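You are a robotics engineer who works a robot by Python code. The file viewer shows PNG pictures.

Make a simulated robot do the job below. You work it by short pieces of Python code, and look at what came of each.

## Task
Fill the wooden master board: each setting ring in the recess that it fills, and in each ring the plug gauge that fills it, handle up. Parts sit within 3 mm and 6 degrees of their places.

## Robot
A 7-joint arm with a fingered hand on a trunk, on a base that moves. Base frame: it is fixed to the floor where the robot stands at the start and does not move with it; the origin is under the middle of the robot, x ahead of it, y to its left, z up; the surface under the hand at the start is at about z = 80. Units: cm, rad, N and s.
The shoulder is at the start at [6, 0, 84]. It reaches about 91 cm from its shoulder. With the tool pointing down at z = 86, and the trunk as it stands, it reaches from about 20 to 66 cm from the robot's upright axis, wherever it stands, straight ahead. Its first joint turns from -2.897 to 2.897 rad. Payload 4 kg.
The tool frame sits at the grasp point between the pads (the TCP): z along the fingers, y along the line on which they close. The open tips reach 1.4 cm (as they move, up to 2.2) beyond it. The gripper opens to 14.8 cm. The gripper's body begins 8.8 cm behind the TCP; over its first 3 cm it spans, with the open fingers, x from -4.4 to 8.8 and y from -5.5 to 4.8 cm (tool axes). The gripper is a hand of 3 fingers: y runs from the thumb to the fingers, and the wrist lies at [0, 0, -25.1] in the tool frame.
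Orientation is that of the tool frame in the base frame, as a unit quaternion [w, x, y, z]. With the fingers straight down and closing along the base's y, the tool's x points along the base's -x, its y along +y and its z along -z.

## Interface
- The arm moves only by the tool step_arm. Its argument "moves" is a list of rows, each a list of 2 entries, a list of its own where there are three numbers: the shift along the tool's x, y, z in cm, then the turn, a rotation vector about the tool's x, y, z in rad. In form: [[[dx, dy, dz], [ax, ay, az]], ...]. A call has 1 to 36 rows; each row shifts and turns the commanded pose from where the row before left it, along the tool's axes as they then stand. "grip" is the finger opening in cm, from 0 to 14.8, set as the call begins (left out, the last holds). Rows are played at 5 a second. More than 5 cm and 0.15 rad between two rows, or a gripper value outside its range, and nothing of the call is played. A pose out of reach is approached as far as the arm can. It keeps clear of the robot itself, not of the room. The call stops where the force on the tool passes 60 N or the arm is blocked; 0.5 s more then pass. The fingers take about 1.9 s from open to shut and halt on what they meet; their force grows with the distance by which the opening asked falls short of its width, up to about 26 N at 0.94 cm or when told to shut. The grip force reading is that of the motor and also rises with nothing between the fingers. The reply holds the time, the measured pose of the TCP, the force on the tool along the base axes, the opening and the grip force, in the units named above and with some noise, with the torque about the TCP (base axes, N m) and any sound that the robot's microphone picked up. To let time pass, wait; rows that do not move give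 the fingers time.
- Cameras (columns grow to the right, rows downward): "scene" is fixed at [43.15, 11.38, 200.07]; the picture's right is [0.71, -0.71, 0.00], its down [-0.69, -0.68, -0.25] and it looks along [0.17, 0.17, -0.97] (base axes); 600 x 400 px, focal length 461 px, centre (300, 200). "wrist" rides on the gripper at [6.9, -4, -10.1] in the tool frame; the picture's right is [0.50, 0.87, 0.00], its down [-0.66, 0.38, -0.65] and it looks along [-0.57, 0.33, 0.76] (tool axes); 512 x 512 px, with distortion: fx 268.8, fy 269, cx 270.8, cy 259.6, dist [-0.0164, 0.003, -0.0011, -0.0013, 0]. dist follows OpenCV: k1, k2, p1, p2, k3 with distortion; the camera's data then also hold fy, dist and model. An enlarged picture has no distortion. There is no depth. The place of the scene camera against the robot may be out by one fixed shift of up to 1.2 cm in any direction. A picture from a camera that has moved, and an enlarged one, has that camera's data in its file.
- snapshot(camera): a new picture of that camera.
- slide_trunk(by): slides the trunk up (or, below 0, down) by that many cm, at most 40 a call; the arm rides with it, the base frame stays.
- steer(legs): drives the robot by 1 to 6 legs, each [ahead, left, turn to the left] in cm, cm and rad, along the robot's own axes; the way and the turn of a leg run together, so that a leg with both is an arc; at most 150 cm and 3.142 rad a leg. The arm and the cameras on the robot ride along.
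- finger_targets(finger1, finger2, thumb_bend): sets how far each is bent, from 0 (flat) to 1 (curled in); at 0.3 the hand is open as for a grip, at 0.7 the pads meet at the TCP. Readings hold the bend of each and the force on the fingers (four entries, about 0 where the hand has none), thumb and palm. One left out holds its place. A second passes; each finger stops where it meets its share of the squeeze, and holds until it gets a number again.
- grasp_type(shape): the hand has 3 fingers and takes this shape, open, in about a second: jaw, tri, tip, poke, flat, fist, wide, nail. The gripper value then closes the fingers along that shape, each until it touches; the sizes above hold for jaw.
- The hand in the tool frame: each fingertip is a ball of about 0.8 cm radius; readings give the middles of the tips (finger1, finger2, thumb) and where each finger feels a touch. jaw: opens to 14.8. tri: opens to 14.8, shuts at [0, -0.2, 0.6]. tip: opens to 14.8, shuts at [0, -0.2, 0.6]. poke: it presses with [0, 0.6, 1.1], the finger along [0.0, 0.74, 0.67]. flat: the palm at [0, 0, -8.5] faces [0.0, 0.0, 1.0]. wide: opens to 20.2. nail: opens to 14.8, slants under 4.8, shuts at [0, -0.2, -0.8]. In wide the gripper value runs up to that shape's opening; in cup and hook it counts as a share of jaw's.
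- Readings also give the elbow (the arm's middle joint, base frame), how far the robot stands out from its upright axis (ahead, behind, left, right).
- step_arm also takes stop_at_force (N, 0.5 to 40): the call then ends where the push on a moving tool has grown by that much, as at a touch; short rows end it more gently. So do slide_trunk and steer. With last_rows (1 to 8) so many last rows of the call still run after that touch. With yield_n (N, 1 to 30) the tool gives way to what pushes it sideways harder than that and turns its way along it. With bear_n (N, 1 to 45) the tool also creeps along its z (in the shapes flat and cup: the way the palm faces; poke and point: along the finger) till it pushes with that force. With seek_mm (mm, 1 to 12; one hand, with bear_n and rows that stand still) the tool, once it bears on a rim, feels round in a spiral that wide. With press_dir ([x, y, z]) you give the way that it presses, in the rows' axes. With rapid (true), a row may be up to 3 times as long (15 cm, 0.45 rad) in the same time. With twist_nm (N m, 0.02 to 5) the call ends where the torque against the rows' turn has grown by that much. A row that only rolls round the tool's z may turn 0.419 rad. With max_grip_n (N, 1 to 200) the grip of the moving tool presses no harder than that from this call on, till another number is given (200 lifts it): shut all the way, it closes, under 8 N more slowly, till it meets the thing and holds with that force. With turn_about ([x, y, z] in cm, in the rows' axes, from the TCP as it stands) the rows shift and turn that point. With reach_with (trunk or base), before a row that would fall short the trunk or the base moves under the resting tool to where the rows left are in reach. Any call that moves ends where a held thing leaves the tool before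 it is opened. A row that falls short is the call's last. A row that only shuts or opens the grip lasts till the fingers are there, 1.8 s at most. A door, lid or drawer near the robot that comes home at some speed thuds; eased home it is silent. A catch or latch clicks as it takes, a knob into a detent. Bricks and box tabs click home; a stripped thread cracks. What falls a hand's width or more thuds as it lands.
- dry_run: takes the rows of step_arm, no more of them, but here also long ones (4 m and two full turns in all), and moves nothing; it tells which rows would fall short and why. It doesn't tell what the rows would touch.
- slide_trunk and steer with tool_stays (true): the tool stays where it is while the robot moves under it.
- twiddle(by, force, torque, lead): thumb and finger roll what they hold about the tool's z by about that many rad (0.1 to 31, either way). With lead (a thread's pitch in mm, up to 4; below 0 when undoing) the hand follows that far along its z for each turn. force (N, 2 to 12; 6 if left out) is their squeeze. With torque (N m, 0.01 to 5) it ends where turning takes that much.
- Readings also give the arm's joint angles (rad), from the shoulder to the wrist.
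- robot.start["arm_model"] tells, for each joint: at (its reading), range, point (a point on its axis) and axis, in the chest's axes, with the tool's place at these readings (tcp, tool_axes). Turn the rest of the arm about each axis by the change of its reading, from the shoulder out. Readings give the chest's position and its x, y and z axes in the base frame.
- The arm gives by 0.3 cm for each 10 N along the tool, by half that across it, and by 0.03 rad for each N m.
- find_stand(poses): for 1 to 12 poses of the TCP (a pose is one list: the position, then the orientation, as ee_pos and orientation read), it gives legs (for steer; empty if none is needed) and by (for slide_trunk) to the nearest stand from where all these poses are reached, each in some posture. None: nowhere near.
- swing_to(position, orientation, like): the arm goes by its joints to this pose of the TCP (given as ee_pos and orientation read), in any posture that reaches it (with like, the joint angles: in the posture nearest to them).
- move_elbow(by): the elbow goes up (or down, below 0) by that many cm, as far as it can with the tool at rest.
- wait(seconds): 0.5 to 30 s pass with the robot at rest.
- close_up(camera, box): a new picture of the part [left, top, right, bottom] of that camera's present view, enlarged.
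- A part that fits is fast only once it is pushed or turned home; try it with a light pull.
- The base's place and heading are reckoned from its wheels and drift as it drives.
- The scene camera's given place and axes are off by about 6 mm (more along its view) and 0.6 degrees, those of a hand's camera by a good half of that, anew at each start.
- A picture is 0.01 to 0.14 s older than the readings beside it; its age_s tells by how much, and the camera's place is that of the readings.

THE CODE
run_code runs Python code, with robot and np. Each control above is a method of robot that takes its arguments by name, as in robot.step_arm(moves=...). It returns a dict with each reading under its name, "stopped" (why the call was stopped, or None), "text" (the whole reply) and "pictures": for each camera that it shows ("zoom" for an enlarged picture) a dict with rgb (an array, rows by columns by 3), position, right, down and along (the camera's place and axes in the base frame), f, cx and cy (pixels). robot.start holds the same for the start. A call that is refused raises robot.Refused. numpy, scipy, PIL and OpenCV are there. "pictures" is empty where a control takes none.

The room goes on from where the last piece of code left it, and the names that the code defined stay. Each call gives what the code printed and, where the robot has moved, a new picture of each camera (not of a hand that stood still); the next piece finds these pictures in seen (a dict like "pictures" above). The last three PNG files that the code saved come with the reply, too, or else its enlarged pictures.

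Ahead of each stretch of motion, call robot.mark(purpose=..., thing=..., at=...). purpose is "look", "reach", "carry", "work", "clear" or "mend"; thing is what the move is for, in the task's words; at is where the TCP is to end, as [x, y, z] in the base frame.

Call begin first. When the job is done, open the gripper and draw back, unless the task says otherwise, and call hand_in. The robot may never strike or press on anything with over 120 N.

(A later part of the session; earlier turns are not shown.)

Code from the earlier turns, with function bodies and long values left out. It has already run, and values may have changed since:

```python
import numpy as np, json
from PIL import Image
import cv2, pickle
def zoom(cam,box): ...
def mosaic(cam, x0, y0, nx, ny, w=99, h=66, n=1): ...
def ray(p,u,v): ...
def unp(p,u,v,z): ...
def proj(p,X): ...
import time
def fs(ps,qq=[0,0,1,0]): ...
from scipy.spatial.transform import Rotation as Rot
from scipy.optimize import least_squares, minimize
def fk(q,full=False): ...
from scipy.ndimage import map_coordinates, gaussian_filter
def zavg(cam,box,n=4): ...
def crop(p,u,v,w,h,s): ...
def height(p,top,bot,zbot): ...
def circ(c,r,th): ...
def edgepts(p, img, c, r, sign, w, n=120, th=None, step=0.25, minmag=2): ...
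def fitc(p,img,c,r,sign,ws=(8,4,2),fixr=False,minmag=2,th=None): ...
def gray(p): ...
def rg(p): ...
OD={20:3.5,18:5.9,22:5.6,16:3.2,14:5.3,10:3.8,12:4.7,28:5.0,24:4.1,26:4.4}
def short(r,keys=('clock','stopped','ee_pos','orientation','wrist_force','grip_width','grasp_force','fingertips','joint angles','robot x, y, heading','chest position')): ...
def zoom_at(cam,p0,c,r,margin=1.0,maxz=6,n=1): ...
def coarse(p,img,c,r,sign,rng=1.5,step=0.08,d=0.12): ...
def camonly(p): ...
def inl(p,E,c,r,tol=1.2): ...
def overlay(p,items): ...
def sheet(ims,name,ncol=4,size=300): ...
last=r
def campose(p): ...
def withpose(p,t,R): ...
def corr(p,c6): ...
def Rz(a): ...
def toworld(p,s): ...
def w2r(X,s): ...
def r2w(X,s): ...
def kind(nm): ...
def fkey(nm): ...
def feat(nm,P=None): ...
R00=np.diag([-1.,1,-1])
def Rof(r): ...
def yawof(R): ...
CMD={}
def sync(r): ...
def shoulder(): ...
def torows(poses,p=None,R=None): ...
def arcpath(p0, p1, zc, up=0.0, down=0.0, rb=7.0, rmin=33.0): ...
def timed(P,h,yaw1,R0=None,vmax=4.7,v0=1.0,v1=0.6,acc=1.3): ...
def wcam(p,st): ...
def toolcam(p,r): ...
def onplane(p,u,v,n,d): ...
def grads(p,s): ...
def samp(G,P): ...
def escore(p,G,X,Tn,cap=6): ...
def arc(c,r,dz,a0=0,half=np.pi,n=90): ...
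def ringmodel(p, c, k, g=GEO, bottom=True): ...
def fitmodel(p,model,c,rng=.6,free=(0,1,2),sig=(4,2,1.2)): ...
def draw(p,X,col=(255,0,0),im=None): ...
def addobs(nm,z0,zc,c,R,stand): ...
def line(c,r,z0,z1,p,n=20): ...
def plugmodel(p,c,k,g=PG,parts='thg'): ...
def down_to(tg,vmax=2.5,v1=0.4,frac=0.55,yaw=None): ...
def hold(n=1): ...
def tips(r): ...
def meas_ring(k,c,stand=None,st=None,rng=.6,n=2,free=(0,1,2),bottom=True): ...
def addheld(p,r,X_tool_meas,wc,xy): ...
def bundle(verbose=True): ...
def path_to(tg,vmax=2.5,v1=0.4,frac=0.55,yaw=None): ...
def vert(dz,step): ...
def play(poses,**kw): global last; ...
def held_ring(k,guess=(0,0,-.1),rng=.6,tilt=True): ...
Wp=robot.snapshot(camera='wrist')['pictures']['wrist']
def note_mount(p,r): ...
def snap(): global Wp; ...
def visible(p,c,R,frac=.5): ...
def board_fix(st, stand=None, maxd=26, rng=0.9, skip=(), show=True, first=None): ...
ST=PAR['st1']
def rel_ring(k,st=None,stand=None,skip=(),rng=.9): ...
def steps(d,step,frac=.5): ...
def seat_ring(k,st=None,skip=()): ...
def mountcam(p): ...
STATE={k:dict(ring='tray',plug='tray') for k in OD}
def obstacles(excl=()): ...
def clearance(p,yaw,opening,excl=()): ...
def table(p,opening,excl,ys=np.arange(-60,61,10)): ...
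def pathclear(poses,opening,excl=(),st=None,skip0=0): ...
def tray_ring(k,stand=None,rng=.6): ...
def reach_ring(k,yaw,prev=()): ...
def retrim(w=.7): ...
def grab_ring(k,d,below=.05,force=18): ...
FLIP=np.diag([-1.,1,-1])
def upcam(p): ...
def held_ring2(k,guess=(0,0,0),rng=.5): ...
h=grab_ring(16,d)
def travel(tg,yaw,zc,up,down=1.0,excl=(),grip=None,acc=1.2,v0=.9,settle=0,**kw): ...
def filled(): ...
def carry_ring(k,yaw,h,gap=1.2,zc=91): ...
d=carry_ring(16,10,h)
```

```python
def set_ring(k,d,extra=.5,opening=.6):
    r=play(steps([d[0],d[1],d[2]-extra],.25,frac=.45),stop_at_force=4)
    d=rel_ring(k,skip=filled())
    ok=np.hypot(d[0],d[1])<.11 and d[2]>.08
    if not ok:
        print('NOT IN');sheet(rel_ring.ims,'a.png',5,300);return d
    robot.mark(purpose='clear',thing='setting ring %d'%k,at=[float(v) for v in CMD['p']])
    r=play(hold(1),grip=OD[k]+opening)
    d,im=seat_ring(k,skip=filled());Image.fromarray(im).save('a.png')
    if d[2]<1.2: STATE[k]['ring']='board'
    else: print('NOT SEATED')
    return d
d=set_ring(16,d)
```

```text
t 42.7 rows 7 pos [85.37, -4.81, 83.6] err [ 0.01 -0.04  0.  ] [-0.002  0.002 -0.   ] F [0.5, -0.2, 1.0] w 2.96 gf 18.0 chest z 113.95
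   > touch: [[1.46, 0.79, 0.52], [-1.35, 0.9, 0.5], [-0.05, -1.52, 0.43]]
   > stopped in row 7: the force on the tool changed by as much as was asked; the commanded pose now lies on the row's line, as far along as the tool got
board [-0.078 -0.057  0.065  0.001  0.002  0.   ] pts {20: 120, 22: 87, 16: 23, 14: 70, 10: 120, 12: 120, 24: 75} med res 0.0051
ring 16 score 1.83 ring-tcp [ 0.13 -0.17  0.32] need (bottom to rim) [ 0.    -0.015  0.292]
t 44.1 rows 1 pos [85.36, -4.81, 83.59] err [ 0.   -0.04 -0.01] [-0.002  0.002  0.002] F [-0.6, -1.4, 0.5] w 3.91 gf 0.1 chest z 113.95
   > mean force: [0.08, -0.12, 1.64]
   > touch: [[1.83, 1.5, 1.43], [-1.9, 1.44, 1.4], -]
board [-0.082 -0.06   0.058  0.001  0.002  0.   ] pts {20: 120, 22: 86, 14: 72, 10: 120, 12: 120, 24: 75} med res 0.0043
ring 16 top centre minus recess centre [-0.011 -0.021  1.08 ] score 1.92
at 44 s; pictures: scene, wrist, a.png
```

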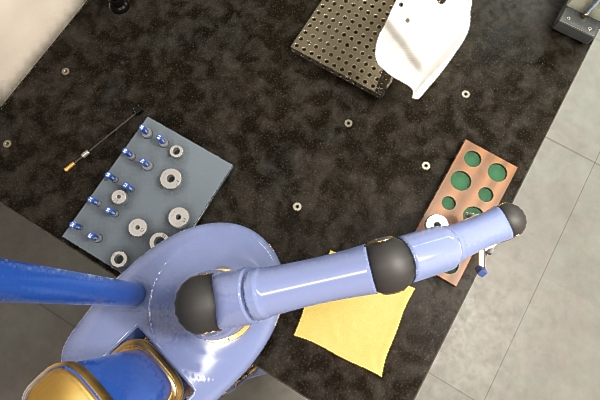

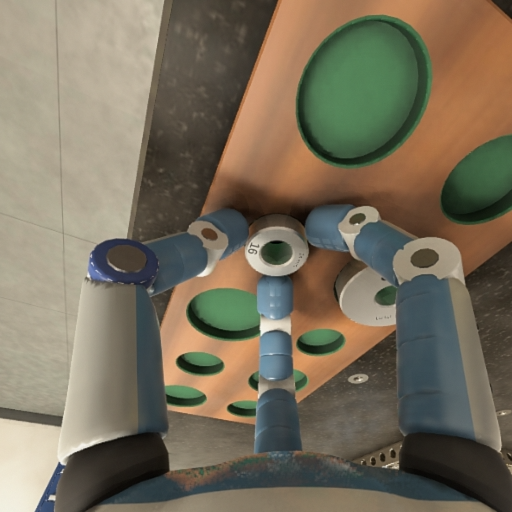

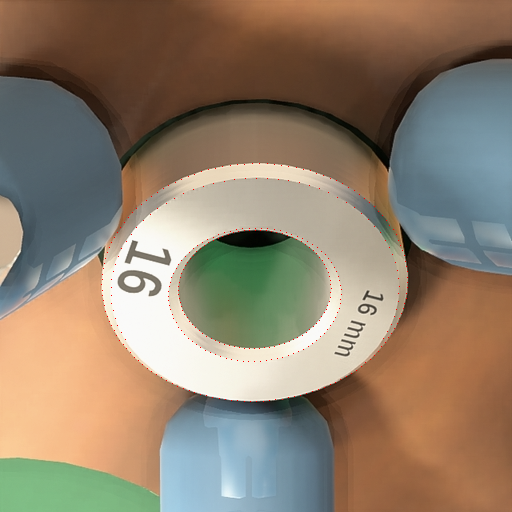

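```python
def bestyaw(p,opening,excl,pref=None,lo=-80,hi=44,cap=1.3):
    pref=np.degrees(yawof(CMD['R'])) if pref is None else pref
    L=[(min(clearance(p,np.radians(y),opening,excl)[0],cap)-abs(y-pref)*.004,y) for y in range(lo,hi+1,2)];y=max(L)[1]
    print('yaw',y,clearance(p,np.radians(y),opening,excl));return y
def grab_ring(k,d,below=.12,force=18):
    retrim();tg=CMD['p']+d-[0,0,below]
    r=play(path_to(tg,vmax=1.5,v1=.25,frac=.5),grip=OD[k]+1.1)
    snap();h=held_ring2(k);print('ring top in tool before closing',h.round(2));assert abs(h[2])<.4 and np.hypot(*h[:2])<.5
    want=-below+.12;c_=float(np.clip(-(h[2]-want),-.4,.4))
    ps=hold(1) if abs(c_)<.12 else [(CMD['p']+[0,0,c_*.7],CMD['R'].copy())]*3
    r=play(ps,grip=max(OD[k]-1.9,0),max_grip_n=force);tips(r)
    snap();h=held_ring2(k);print('ring top in tool',h.round(2));return h
def pick_ring(k,prev,below=.12,**kw):
    y=bestyaw(np.r_[feat('ring%d'%k)[0][:2],83.4],OD[k]+1.1,[('ring',k)],**kw)
    reach_ring(k,y,prev);c1,d=tray_ring(k);return grab_ring(k,d,below)
def place_ring(k,h,**kw):
    y=bestyaw(np.r_[feat('rec%d'%k)[0][:2],83.7],OD[k]+.6,[('ring',k)],**kw)
    d=carry_ring(k,y,h);assert np.hypot(d[0],d[1])<.7;return set_ring(k,d)
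h=pick_ring(20,[('ring',16)])
```

```text
yaw 10 (1.54, 'plug26')
path clearance ((2.45, 'ring18'), 0) | every row is in reach
t 49.0 rows 22 pos [49.42, 65.27, 87.55] err [0.3  0.   0.05] [-0.004  0.002 -0.   ] F [-1.1, 0.0, 0.4] w 3.82 gf 0.0 chest z 113.95
ring 20 seen-model [ 0.2  -0.1  -0.12] score 1.61 from tcp [-0.09 -0.11 -4.12]
t 50.2 rows 4 pos [49.18, 65.04, 83.22] err [ 0.16 -0.12 -0.04] [-0.004  0.002  0.002] F [0.4, -0.1, -0.1] w 4.59 gf 0.1 chest z 113.95
ring top in tool before closing [-0.02  0.   -0.32]
t 51.3 rows 3 pos [48.96, 65.07, 83.5] err [-0.06 -0.09  0.02] [-0.004  0.002  0.002] F [-0.3, -0.2, 0.1] w 3.12 gf 18.3 chest z 113.95
   > mean force: [-0.02, 0.11, 0.13]
   > touch: [[1.49, 1.0, 0.52], [-1.57, 0.79, 0.43], [-0.05, -1.6, 0.45]]
tips [[1.98, 1.15, 0.54], [-1.93, 1.02, 0.46], [-0.02, -2.05, 0.43]] centre [0.057 0.127] dia 2.76 forces [15.2, 15.5, 0.1, 0.1, 14.4, 0.0]
ring top in tool [-0.1  -0.06 -0.19]
at 51 s; pictures: scene, wrist, 507_zoom.png, 510_zoom.png, 511_zoom.png
```

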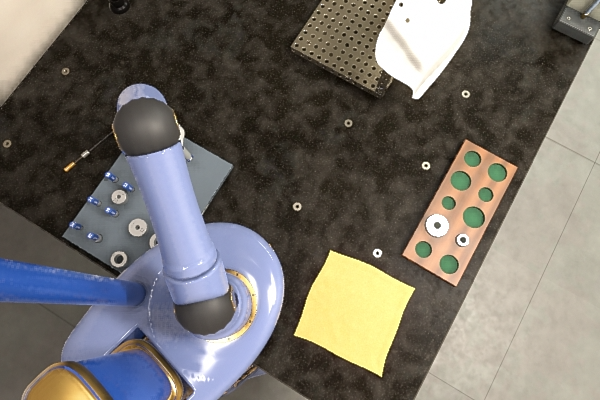

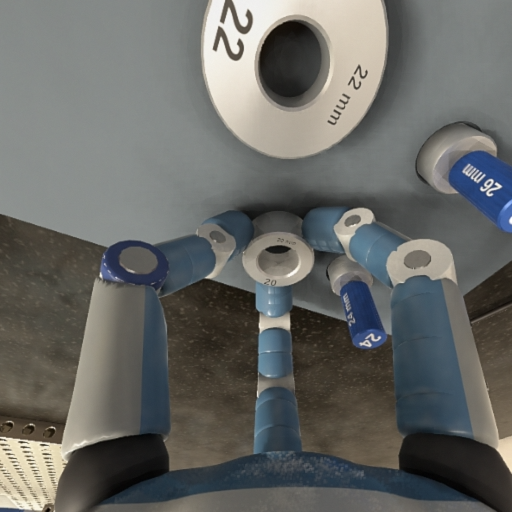

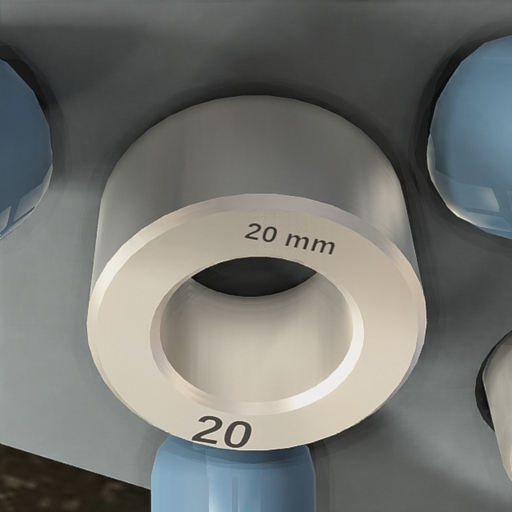

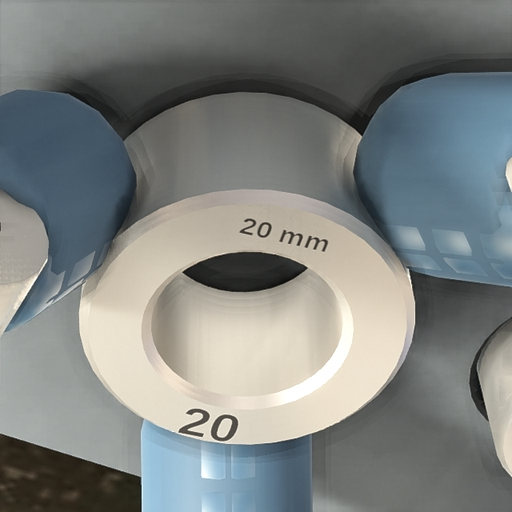

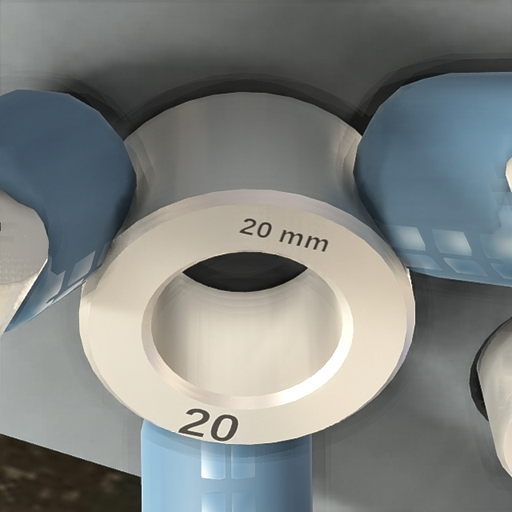

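```python
def tray_ring(k,stand=None,rng=.6):
    snap();c=feat('ring%d'%k)[0]+[0,0,.1];c1,s,im,z0=meas_ring(k,c,stand=stand,rng=rng);tray_ring.im=im
    t,R=campose(wcam(z0,ST));tm,Rm=campose(mountcam(z0));xt=tm+Rm@(R.T@(c1-t))
    d=CMD['R']@xt;dm=w2r(c,ST)-CMD['p'];print('ring',k,'seen-model',(c1-c).round(2),'score',round(s,2),'camera',d.round(2),'model',dm.round(2));assert s>1.1
    if np.linalg.norm(d-dm)<.45: d=(d+dm)/2
    return c1,d
d=place_ring(20,h)
```

```text
yaw 2 (1.32, 'ring18')
path clearance ((1.98, 'ring18'), 22) | every row is in reach
t 56.3 rows 24 pos [90.55, 3.92, 84.62] err [-0.15 -0.12 -0.54] [0.008 0.004 0.001] F [0.3, 0.1, -1.6] w 3.19 gf 17.9 chest z 113.95
   > touch: [[1.46, 0.83, 0.53], [-1.58, 0.88, 0.54], [0.03, -1.53, 0.5]]
tips [[1.98, 1.15, 0.54], [-1.93, 1.02, 0.46], [0.02, -1.97, 0.46]] centre [0.055 0.184] dia 2.71 forces [16.0, 16.1, 0.0, 0.1, 13.0, 0.1]
board [ 0.  0.  0.  0. -0. -0.] pts {20: 33, 22: 106, 14: 73, 10: 16, 28: 23, 26: 118} med res 0.0192
ring 20 score 1.84 ring-tcp [0.21 0.01 0.36] need (bottom to rim) [ 0.046  0.057 -0.837]
t 57.7 rows 6 pos [90.74, 3.89, 83.64] err [-0.   -0.21 -0.18] [0.008 0.004 0.001] F [0.4, 0.6, 1.9] w 3.19 gf 18.0 chest z 113.82
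   > touch: [[1.53, 0.97, 0.6], [-1.58, 0.9, 0.48], [0.02, -1.54, 0.5]]
board [-0.038  0.03  -0.159  0.002  0.002  0.002] pts {20: 24, 22: 91, 14: 72, 10: 16, 28: 10, 26: 120} med res 0.0039
ring 20 score 1.91 ring-tcp [0.06 0.12 0.11] need (bottom to rim) [-0.036 -0.006  0.255]
t 59.1 rows 1 pos [90.76, 3.85, 83.62] err [ 0.02 -0.25 -0.2 ] [ 0.006  0.002 -0.001] F [0.7, -0.5, 2.5] w 4.21 gf 0.0 chest z 113.81
   > mean force: [-0.14, 0.0, 2.95]
   > touch: [[2.31, 1.1, 1.4], [-2.43, 1.09, 1.39], [-0.03, -2.71, 1.37]]
board [-0.041  0.02  -0.095  0.001  0.001  0.002] pts {22: 77, 14: 72, 10: 29, 28: 27, 26: 120} med res 0.0043
ring 20 top centre minus recess centre [ 0.031 -0.024  1.091] score 1.93
at 59 s; pictures: scene, wrist, a.png
```

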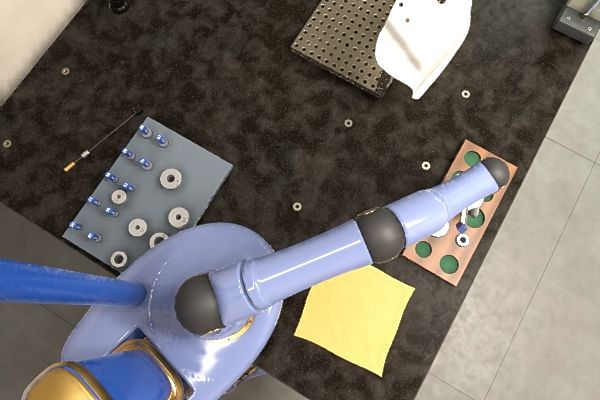

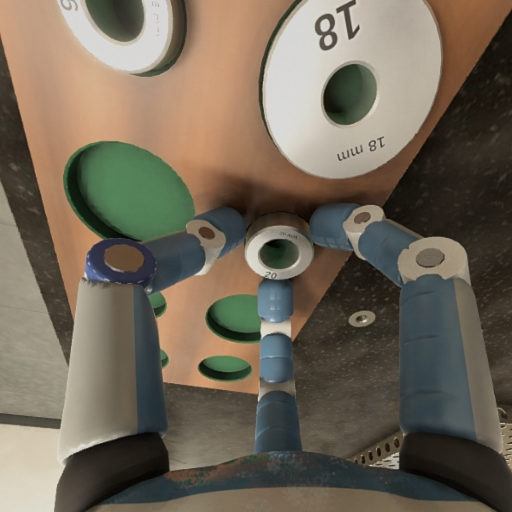

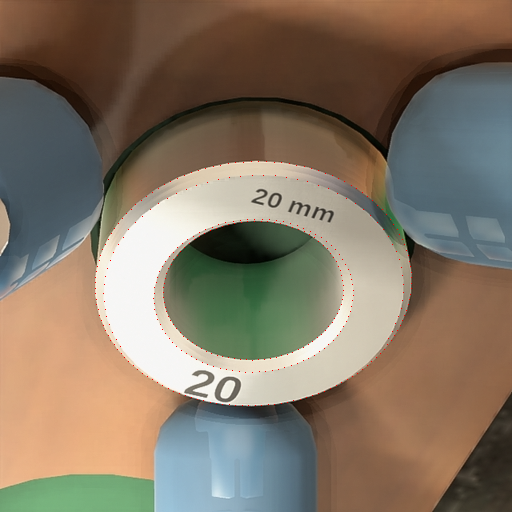

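```python
for row in ([0,0,0],[40,0,0],[0,40,0],[150,0,0],[0,150,0]):
    r=robot.dry_run(moves=[[row,[0,0,0]]]);print(row,r['text'][:400],[k for k in r if k not in('text','pictures')])
print(CMD, last['fingertips'])
print(CMD['p']+np.array(last['fingertips'])@CMD['R'].T)
```

```text
[0, 0, 0] every row is in reach
fingertips at the last pose, as now bent (base frame): [[88.3, 5.2, 83.1], [93.0, 5.4, 83.1], [90.7, 1.4, 83.1]] ['stopped', 'every row is in reach', 'fingertips at the last pose, as now bent (base frame)']
[40, 0, 0] every row is in reach
fingertips at the last pose, as now bent (base frame): [[48.3, 3.9, 83.1], [53.0, 4.1, 83.1], [50.8, 0.1, 83.1]] ['stopped', 'every row is in reach', 'fingertips at the last pose, as now bent (base frame)']
[0, 40, 0] every row is in reach
fingertips at the last pose, as now bent (base frame): [[87.0, 45.2, 83.4], [91.7, 45.4, 83.4], [89.5, 41.3, 83.3]] ['stopped', 'every row is in reach', 'fingertips at the last pose, as now bent (base frame)']
[150, 0, 0] would fall short: row 1 (row 1: joint 4 at its end (1 is at the shoulder); short by 100.2 cm and 0.0 rad; no clear posture reaches the last pose from here; it does with the base -45.0 cm ahead and 0.0 to the left; with reach_with the robot looks for a place from which the rows are in reach)
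fingertips at the last pose, as now bent (base frame): [[-61.6, 0.4, 83.1], [-56.9, 0.6, 83.1], [-59.2, -3.4 ['stopped', 'would fall short', 'fingertips at the last pose, as now bent (base frame)']
[0, 150, 0] would fall short: row 1 (row 1: the arm is stretched; short by 94.7 cm and 0.0 rad; no clear posture reaches the last pose from here; with reach_with the robot looks for a place from which the rows are in reach)
fingertips at the last pose, as now bent (base frame): [[83.5, 155.1, 84.1], [88.2, 155.3, 84.1], [85.9, 151.3, 84.0]] ['stopped', 'would fall short', 'fingertips at the last pose, as now bent (base frame)']
{'p': array([90.74212491,  4.1003076 , 83.82012438]), 'R': array([[-0.99939083, -0.0348995 ,  0.        ],
       [-0.0348995 ,  0.99939083,  0.        ],
       [ 0.        ,  0.        , -1.        ]])} [[2.39, 1.31, 0.51], [-2.42, 1.4, 0.53], [0.01, -2.61, 0.5]]
[[88.30786249  5.32609979 83.31012438]
 [93.11179142  5.58391154 83.29012438]
 [90.82321869  1.49154855 83.32012438]]
at 59 s; pictures: scene, wrist
```

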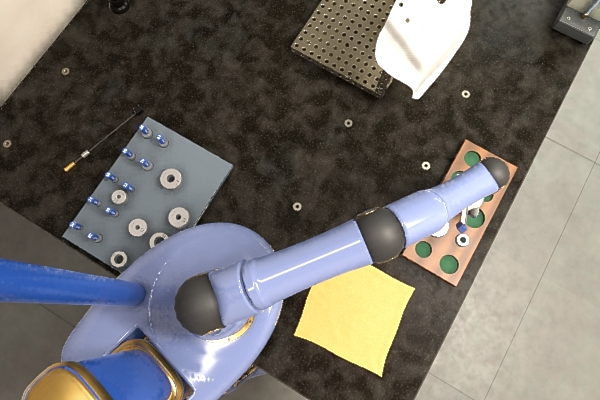

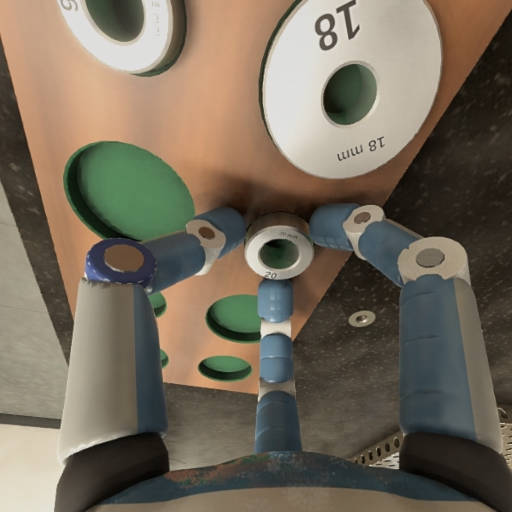

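```python
KEY='fingertips at the last pose, as now bent (base frame)'
def sync_cmd(verbose=False):
    g=lambda row:np.mean(robot.dry_run(moves=[[row,[0,0,0]]])[KEY],axis=0)
    a,b,c,e=g([200,0,0]),g([-200,0,0]),g([0,200,0]),g([0,-200,0]);o=(a+b+c+e+g([0,0,0]))/5
    X=(a-b)/400;Y=(c-e)/400;U,_,Vt=np.linalg.svd(np.stack([X,Y,np.cross(X,Y)],1));R=U@Vt
    p=o-R@np.mean(last['fingertips'],axis=0)
    dp=p-CMD['p'];dr=Rot.from_matrix(R@CMD['R'].T).as_rotvec()
    if verbose or np.linalg.norm(dp)>.1 or np.linalg.norm(dr)>.001: print('cmd sync',dp.round(2),dr.round(4))
    CMD['R']=R
    if np.linalg.norm(dp)>.08: CMD['p']=p
def retrim(w=0): sync_cmd()
_ls=least_squares
def lsq(f,x0,**kw):
    x0=np.array(x0,float);o=_ls(lambda y:f(y-1+x0),np.ones(len(x0)),**kw);o.x=o.x-1+x0;return o
least_squares=lsq
sync_cmd(True);sync_cmd(True)
h=pick_ring(24,[('ring',20)],pref=10,below=.15)
```

```text
Traceback (most recent call last):
  File "code40", line 17, in <module>
    sync_cmd(True);sync_cmd(True)
    ~~~~~~~~^^^^^^
  File "code40", line 5, in sync_cmd
    a,b,c,e=g([200,0,0]),g([-200,0,0]),g([0,200,0]),g([0,-200,0]);o=(a+b+c+e+g([0,0,0]))/5
            ~^^^^^^^^^^^
  File "code40", line 4, in <lambda>
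    g=lambda row:np.mean(robot.dry_run(moves=[[row,[0,0,0]]])[KEY],axis=0)
                         ~~~~~~~~~~~~~^^^^^^^^^^^^^^^^^^^^^^^
Refused: 200 is not a number from -150 to 150
at 59 s; pictures: none, as the robot has not moved
```

```python
def sync_cmd(verbose=False):
    g=lambda row:np.mean(robot.dry_run(moves=[[row,[0,0,0]]])[KEY],axis=0)
    a,b,c,e=g([150,0,0]),g([-150,0,0]),g([0,150,0]),g([0,-150,0]);o=(a+b+c+e)/4
    X=(a-b)/300;Y=(c-e)/300;U,_,Vt=np.linalg.svd(np.stack([X,Y,np.cross(X,Y)],1));R=U@Vt
    p=o-R@np.mean(last['fingertips'],axis=0)
    dp=p-CMD['p'];dr=Rot.from_matrix(R@CMD['R'].T).as_rotvec()
    if verbose or np.linalg.norm(dp)>.1 or np.linalg.norm(dr)>.001: print('cmd sync',dp.round(2),dr.round(4))
    CMD['R']=R
    if np.linalg.norm(dp)>.08: CMD['p']=p
t=time.time();sync_cmd(True);sync_cmd(True);print(time.time()-t)
h=pick_ring(24,[('ring',20)],pref=10,below=.15)
```

```text
cmd sync [-0.07 -0.15 -0.22] [ 0.0066  0.0002 -0.0029]
cmd sync [0. 0. 0.] [0. 0. 0.]
7.620077610015869
yaw 10 (1.65, 'ring26')
path clearance ((1.65, 'ring18'), 0) | every row is in reach
t 64.9 rows 27 pos [19.54, 53.84, 87.46] err [-0.03  0.14 -0.04] [ 0.    -0.004 -0.004] F [0.1, -0.1, 0.4] w 4.15 gf 0.0 chest z 113.83
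ring 24 seen-model [ 0.2  -0.   -0.13] score 1.68 camera [ 0.09 -0.21 -3.96] model [-0.    0.   -3.96]
cmd sync [ 0.01 -0.01 -0.03] [ 0.0018 -0.0004 -0.0001]
t 66.2 rows 4 pos [19.63, 53.67, 83.36] err [ 0.01  0.08 -0.03] [ 0.    -0.004 -0.004] F [-0.5, 0.2, -0.7] w 5.25 gf 0.1 chest z 113.82
ring top in tool before closing [-0.03  0.03 -0.15]
t 67.4 rows 1 pos [19.71, 53.62, 83.28] err [ 0.09  0.03 -0.11] [ 0.    -0.004 -0.004] F [1.1, 0.5, -0.4] w 3.87 gf 17.9 chest z 113.82
   > mean force: [-0.28, 0.13, 0.32]
   > touch: [[1.76, 1.17, 0.53], [-1.8, 0.99, 0.42], [0.02, -1.87, 0.46]]
tips [[2.16, 1.3, 0.49], [-2.33, 1.25, 0.52], [0.0, -2.42, 0.53]] centre [-0.072  0.109] dia 3.46 forces [14.6, 14.6, 0.0, 0.0, 12.9, 0.0]
ring top in tool [-0.11 -0.06 -0.29]
at 67 s; pictures: scene, wrist, 574_zoom.png, 577_zoom.png, 578_zoom.png
```

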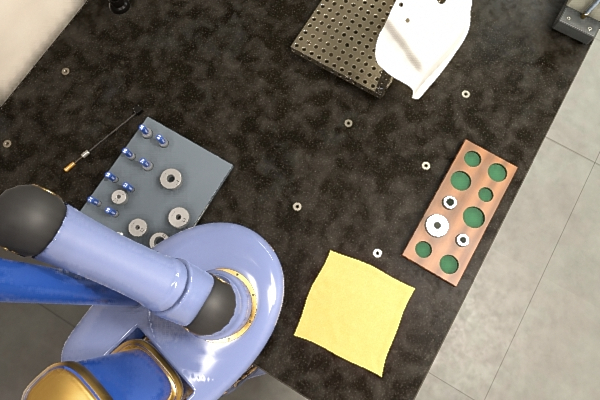

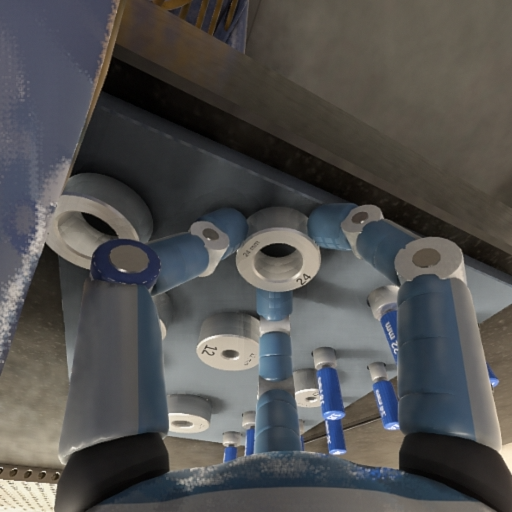

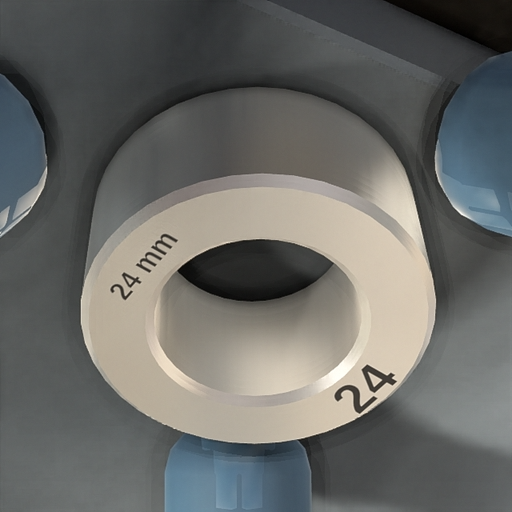

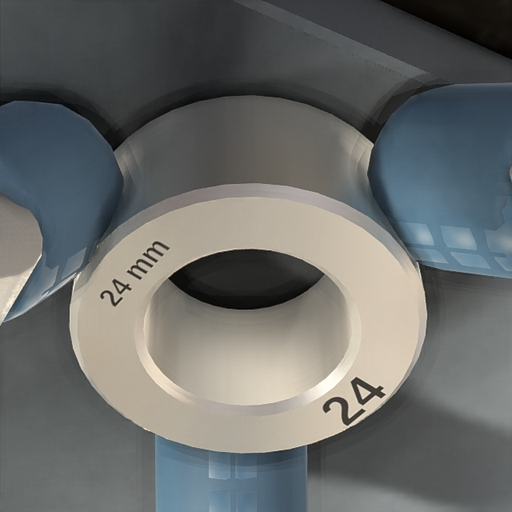

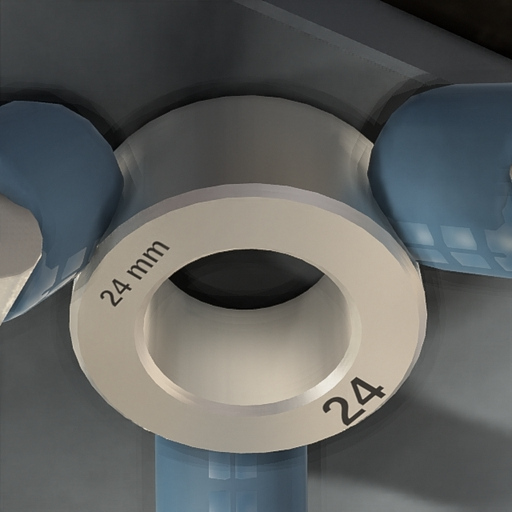

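```python
d=place_ring(24,h)
```

```text
yaw 28 (1.35, 'ring18')
path clearance ((2.0, 'ring18'), 26) | every row is in reach
t 73.3 rows 28 pos [76.59, 0.4, 84.79] err [-0.09 -0.11 -0.27] [ 0.    -0.002 -0.002] F [-0.1, -0.5, -0.9] w 3.82 gf 17.5 chest z 113.86
   > touch: [[1.78, 1.1, 0.6], [-1.83, 1.06, 0.51], [0.03, -1.81, 0.47]]
tips [[2.16, 1.3, 0.49], [-2.21, 1.33, 0.55], [0.0, -2.31, 0.51]] centre [-0.033  0.161] dia 3.34 forces [15.5, 15.7, 0.0, 0.1, 12.2, 0.0]
board [-0.085  0.078  0.002 -0.002  0.001  0.001] pts {22: 82, 12: 120, 24: 39} med res 0.0031
ring 24 score 1.99 ring-tcp [0.05 0.18 0.4 ] need (bottom to rim) [ 0.072  0.    -1.045]
t 74.9 rows 7 pos [76.71, 0.38, 83.49] err [-0.04 -0.13 -0.02] [-0.001 -0.002 -0.002] F [-1.2, -1.1, 2.5] w 3.82 gf 18.2 chest z 113.86
   > touch: [[1.83, 1.06, 0.66], [-1.8, 1.1, 0.51], [0.07, -1.8, 0.48]]
board [-0.058  0.031 -0.09   0.001  0.003  0.   ] pts {22: 71, 12: 120, 24: 27} med res 0.0036
ring 24 score 1.9 ring-tcp [0.08 0.16 0.33] need (bottom to rim) [-0.049  0.005  0.262]
t 76.6 rows 1 pos [76.74, 0.38, 83.51] err [-0.01 -0.13 -0.  ] [ 0.    -0.002 -0.002] F [0.5, -0.1, 1.2] w 4.59 gf 0.1 chest z 113.86
   > mean force: [0.05, -0.04, 0.5]
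   > touch: [[2.57, 1.32, 1.34], [-2.37, 1.64, 1.41], -]
board [-0.067  0.028 -0.085 -0.     0.002  0.   ] pts {22: 63, 12: 120} med res 0.0033
ring 24 top centre minus recess centre [0.066 0.009 1.089] score 1.97
at 77 s; pictures: scene, wrist, a.png
```

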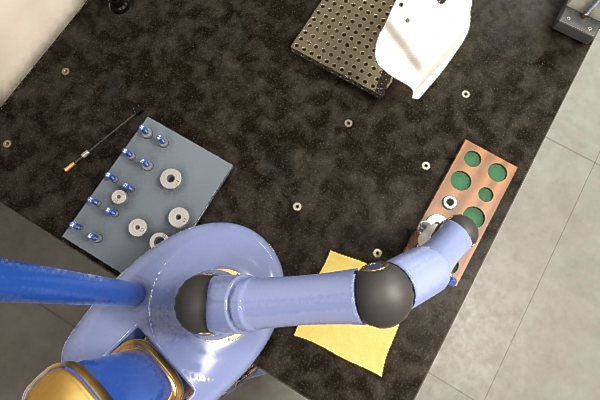

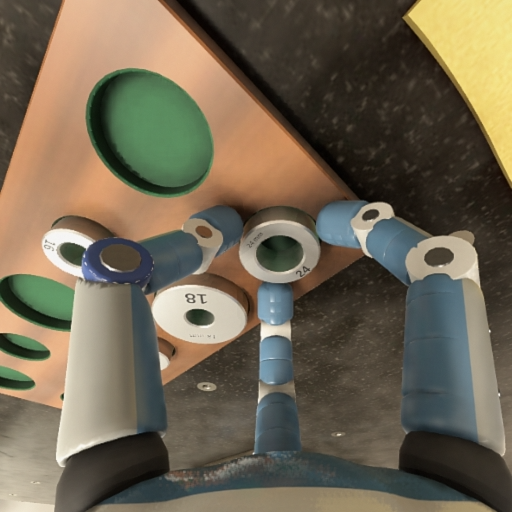

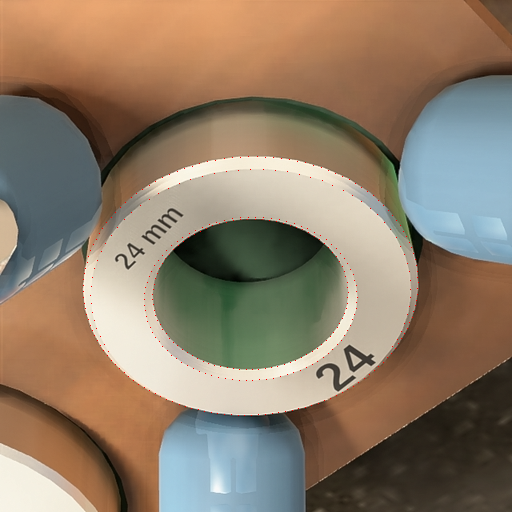

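```python
def board_fix(st,stand=None,maxd=27,rng=.9,skip=(),rings=None):
    pw=wcam(Wp,st);data=[];ims=[]
    near=lambda k:visible(pw,*feat('rec%d'%k)) and np.linalg.norm(feat('rec%d'%k)[0][:2]-pw['position'][:2])<maxd
    ks=[k for k in OD if k not in skip and near(k)];RM=[]
    for k in (filled() if rings is None else rings):
        c,R=feat('rec%d'%k)
        if not near(k) or np.linalg.norm(c[:2]-pw['position'][:2])>20: continue
        z=wcam(zoom_at('wrist',pw,c+[0,0,.8],R,margin=.5+rng*.7),st)
        c1,s=fitmodel(z,lambda c:ringmodel(z,c,k,bottom=False),c+[0,0,1.09],rng=rng)
        if s>1.05 and abs(c1[2]-c[2]-1.09)<.45: RM.append((k,c1-[0,0,1.09],s));ims.append(draw(z,ringmodel(z,c1,k,bottom=False)[0]))
    for k in ks:
        c,R=feat('rec%d'%k);z0=zoom_at('wrist',pw,c,R,margin=.5+rng*.7);z=wcam(z0,st);g=rg(z)
        c1,s=coarse(z,g,c,R,1,rng=rng,step=.05,d=.06);data.append([k,z0,z,g,c1-c,s])
    cand=[(d[5],d[4]) for d in data]+[(s*10,c-feat('rec%d'%k)[0]) for k,c,s in RM]
    S_=np.array([a for a,b in cand]);D=np.array([b for a,b in cand]);good=S_>=.55*S_.max();d0=np.median(D[good],axis=0);d0[2]=0
    C0=np.mean([feat('rec%d'%d[0])[0] for d in data+RM],axis=0);x=np.r_[d0,0,0,0]
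    mv=lambda X,x:(X-C0)@Rot.from_rotvec(x[3:]).as_matrix().T+C0+x[:3]
    for w in(.25,.08,.04):
        EE=[]
        for k,z0,z,g,_,s in data:
            c,R=feat('rec%d'%k);c=mv(c,x);px=np.linalg.norm(c-z['position'])/z['f']
            E,m,th=edgepts(z,g,c,R,1,max(w/px,2.5),minmag=4)
            if len(E):
                Po=proj(z,circ(c,R+w+.08,th));Pi=proj(z,circ(c,R-w-.03,th));ok=(map_coordinates(g,[Po[:,1],Po[:,0]],order=1,mode='nearest')>16)&(map_coordinates(g,[Pi[:,1],Pi[:,0]],order=1,mode='nearest')<-2);E=E[ok]
            EE.append(E)
        def f(x):
            out=[np.zeros(0)]
            for (k,z0,z,g,_,s),E in zip(data,EE):
                if len(E)==0: continue
                c,R=feat('rec%d'%k);c=mv(c,x);X=unp(z,E[:,0],E[:,1],c[2]);out.append((np.linalg.norm(X[:,:2]-c[:2],axis=1)-R)/(w/4))
            f.out=out;f.rr=[(mv(feat('rec%d'%k)[0],x)-c) for k,c,s in RM]
            return np.concatenate(out+[np.tile(e/[.05,.05,.03],3) for e in f.rr]+[x[3:5]/.001,[x[5]/.01,x[2]/.15]])
        x=least_squares(f,x,loss='cauchy').x
    f(x);o=np.concatenate(f.out);print('board',x.round(3),'pts',{d[0]:len(E) for d,E in zip(data,EE)},'med res',round(np.median(np.abs(o))*w/4,4) if len(o) else None,'rings',{k:e.round(2).tolist() for (k,c,s),e in zip(RM,f.rr)})
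    for (k,z0,z,g,_,s),E in zip(data,EE):
        c,R=feat('rec%d'%k);c=mv(c,x);ims.append(draw(z,circ(c,R,np.linspace(0,6.28,300)),(255,255,0)))
    board_fix.ims=ims;board_fix.x=x;board_fix.C0=C0
    return lambda X:mv(np.asarray(X,float),x)
h=pick_ring(12,[('ring',24)],hi=60,below=.12)
```

```text
yaw 54 (1.23, 'ring28')
path clearance ((1.77, 'ring18'), 0) | every row is in reach
t 81.8 rows 24 pos [28.27, 56.72, 87.49] err [ 0.02  0.13 -0.01] [0.004 0.    0.   ] F [-0.8, 0.1, 1.1] w 4.72 gf 0.0 chest z 113.86
ring 12 seen-model [-0.07  0.2  -0.12] score 1.68 camera [ 0.12 -0.   -3.91] model [ 0.    0.   -3.96]
t 83.0 rows 4 pos [28.39, 56.62, 83.52] err [0.13 0.08 0.14] [0.002 0.001 0.   ] F [-0.1, 0.5, -0.1] w 5.81 gf 0.0 chest z 113.86
ring top in tool before closing [ 0.07  0.01 -0.04]
t 84.9 rows 1 pos [28.3, 56.68, 83.43] err [0.04 0.14 0.05] [0.002 0.001 0.   ] F [-0.9, 0.3, 0.3] w 4.52 gf 17.9 chest z 113.86
   > mean force: [-0.12, 0.06, 0.05]
   > touch: [[2.17, 1.15, 0.51], [-1.92, 1.16, 0.47], [0.05, -2.32, 0.36]]
tips [[2.48, 1.37, 0.49], [-2.49, 1.32, 0.4], [-0.03, -2.82, 0.38]] centre [0.008 0.004] dia 4.05 forces [14.6, 14.2, 0.1, 0.1, 12.8, 0.0]
ring top in tool [ 0.   -0.15 -0.21]
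at 85 s; pictures: scene, wrist, 622_zoom.png, 625_zoom.png, 626_zoom.png
```

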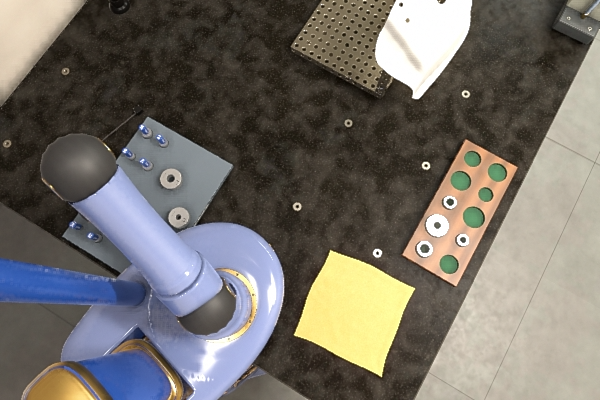

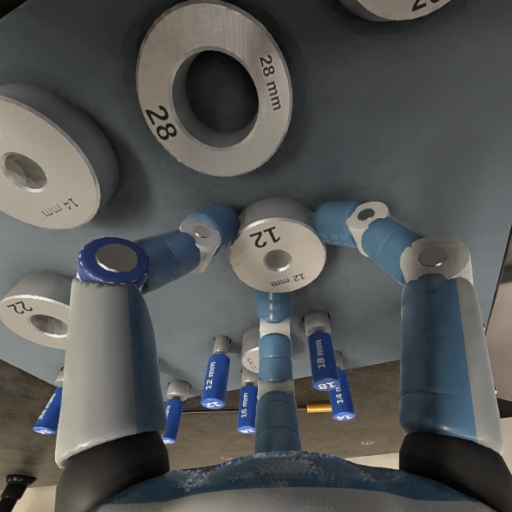

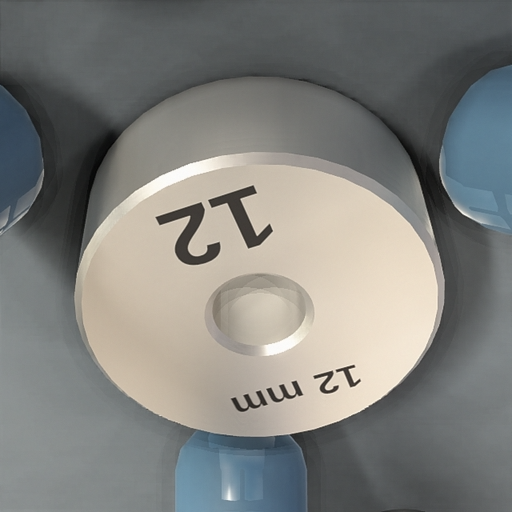

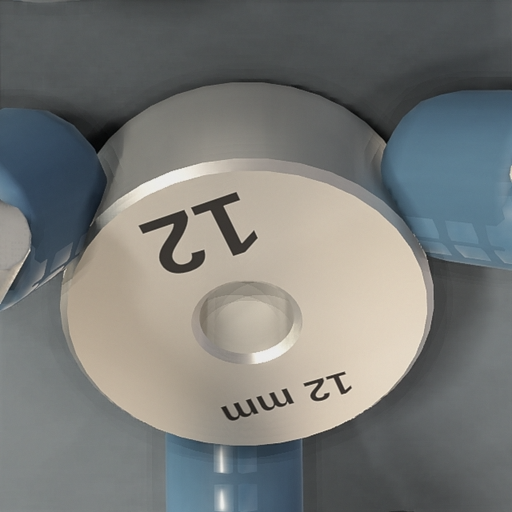

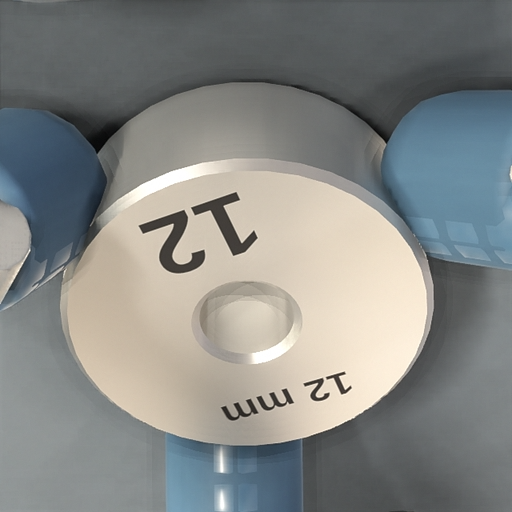

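```python
d=place_ring(12,h,pref=10)
```

```text
yaw 10 (1.48, 'ring16')
path clearance ((1.62, 'ring28'), 0) | every row is in reach
t 90.8 rows 28 pos [78.56, -6.62, 85.19] err [ 0.   -0.09  0.05] [0.004 0.002 0.004] F [-0.3, 0.0, -2.6] w 4.48 gf 17.8 chest z 113.86
   > touch: [[1.98, 1.2, 0.54], [-2.08, 1.14, 0.5], [-0.11, -2.15, 0.36]]
tips [[2.48, 1.37, 0.49], [-2.45, 1.44, 0.57], [0.04, -2.66, 0.43]] centre [-0.003  0.12 ] dia 3.96 forces [15.4, 15.3, 0.0, 0.0, 11.9, 0.1]
board [-0.084 -0.004  0.019  0.     0.003  0.001] pts {22: 120, 12: 44} med res 0.0038 rings {18: [0.06, 0.04, -0.03], 16: [0.02, 0.02, -0.01]}
ring 12 score 2.03 ring-tcp [ 0.14 -0.01  0.21] need (bottom to rim) [-0.195 -0.055 -1.209]
t 93.0 rows 7 pos [78.42, -6.67, 83.69] err [ 0.06 -0.09  0.  ] [0.004 0.002 0.004] F [-1.1, 0.3, -1.0] w 4.48 gf 17.7 chest z 113.86
   > touch: [[2.15, 1.25, 0.55], [-2.09, 1.26, 0.55], [0.01, -2.1, 0.4]]
   > stopped in row 7: the force on the tool changed by as much as was asked; the commanded pose now lies on the row's line, as far along as the tool got
board [-0.11  -0.097  0.016  0.     0.002  0.002] pts {22: 120, 12: 12} med res 0.0036 rings {18: [0.07, 0.05, -0.03], 16: [0.03, 0.03, -0.01], 24: [-0.09, -0.06, 0.07]}
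ring 12 score 1.95 ring-tcp [ 0.08 -0.08  0.12] need (bottom to rim) [-0.017 -0.027  0.362]
t 95.2 rows 1 pos [78.48, -6.51, 83.6] err [ 0.12  0.07 -0.09] [0.004 0.    0.004] F [0.3, 0.1, 2.9] w 5.31 gf 0.0 chest z 113.86
   > mean force: [0.09, -0.31, 1.44]
   > touch: [[2.84, 1.48, 1.39], [-2.58, 1.68, 1.44], -]
board [-0.188  0.09   0.014  0.     0.006  0.001] pts {22: 120} med res 0.0071 rings {18: [0.08, 0.05, -0.06], 16: [0.04, 0.03, -0.01], 24: [-0.06, -0.03, 0.01]}
ring 12 top centre minus recess centre [0.001 0.038 1.066] score 2.03
at 95 s; pictures: scene, wrist, a.png
```

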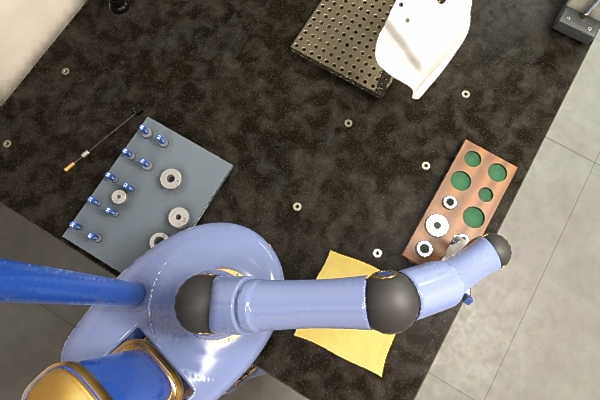

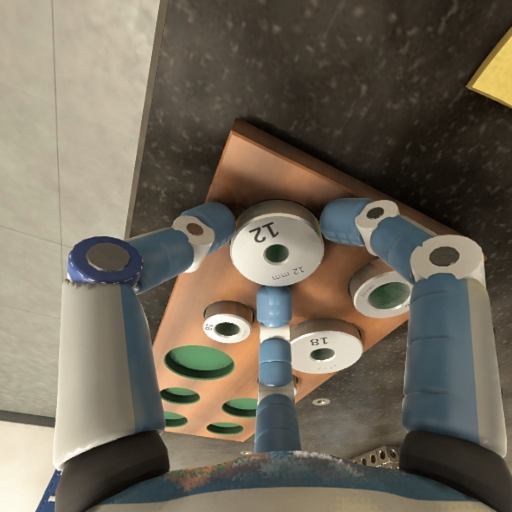

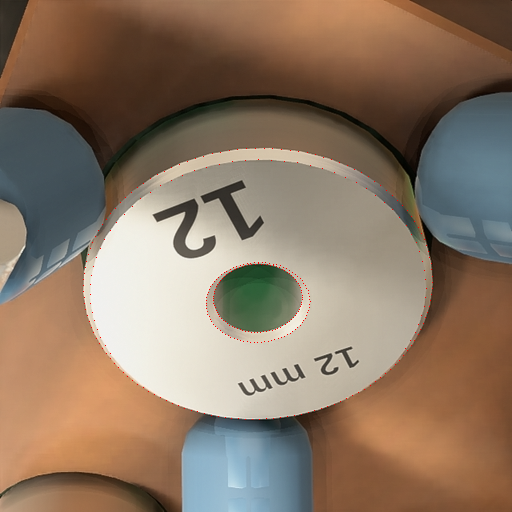

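```python
def reach_plug(k,prev,up=2.0,**kw):
    y=bestyaw(np.r_[feat('top%d'%k)[0][:2],85.4],2.9,[('plug',k)],**kw)
    c=w2r(feat('top%d'%k)[0],ST)
    robot.mark(purpose='reach',thing='plug gauge %d'%k,at=[float(c[0]),float(c[1]),85.4])
    travel([c[0],c[1],89.3],np.radians(y),92,up=up,down=.5,excl=prev)
def tray_plug(k,rng=.6):
    snap();c=feat('top%d'%k)[0]+[0,0,.08];z0=zoom_at('wrist',wcam(Wp,ST),c-[0,0,2.],2.2,margin=.6,n=2);z=wcam(z0,ST)
    c1,s=fitmodel(z,lambda c:plugmodel(z,c,k,parts='th'),c,rng=rng);tray_plug.im=draw(z,plugmodel(z,c1,k)[0])
    t,R=campose(z);tm,Rm=campose(mountcam(z0));xt=tm+Rm@(R.T@(c1-t))
    d=CMD['R']@xt;dm=w2r(c,ST)-CMD['p'];print('plug',k,'seen-model',(c1-c).round(2),'score',round(s,2),'camera',d.round(2),'model',dm.round(2));assert s>1.0
    if np.linalg.norm(d-dm)<.45: d=(d+dm)/2
    return c1,d
reach_plug(20,[('ring',12)],pref=10)
c1,d=tray_plug(20);Image.fromarray(cv2.resize(tray_plug.im,None,fx=2,fy=2,interpolation=cv2.INTER_NEAREST)).save('a.png')
```

```text
yaw -18 (1.32, 'plug26')
cmd sync [ 0.06  0.04 -0.15] [0.     0.     0.0001]
path clearance ((2.16, 'ring16'), 0) | every row is in reach
t 100.6 rows 25 pos [39.66, 73.61, 89.3] err [0.13 0.08 0.  ] [ 0.     0.002 -0.001] F [-0.1, 1.0, -0.2] w 5.26 gf 0.0 chest z 113.86
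plug 20 seen-model [-0.02 -0.23 -0.05] score 1.51 camera [-0.17 -0.21 -2.92] model [ 0.    0.   -2.96]
at 101 s; pictures: scene, wrist, a.png
```

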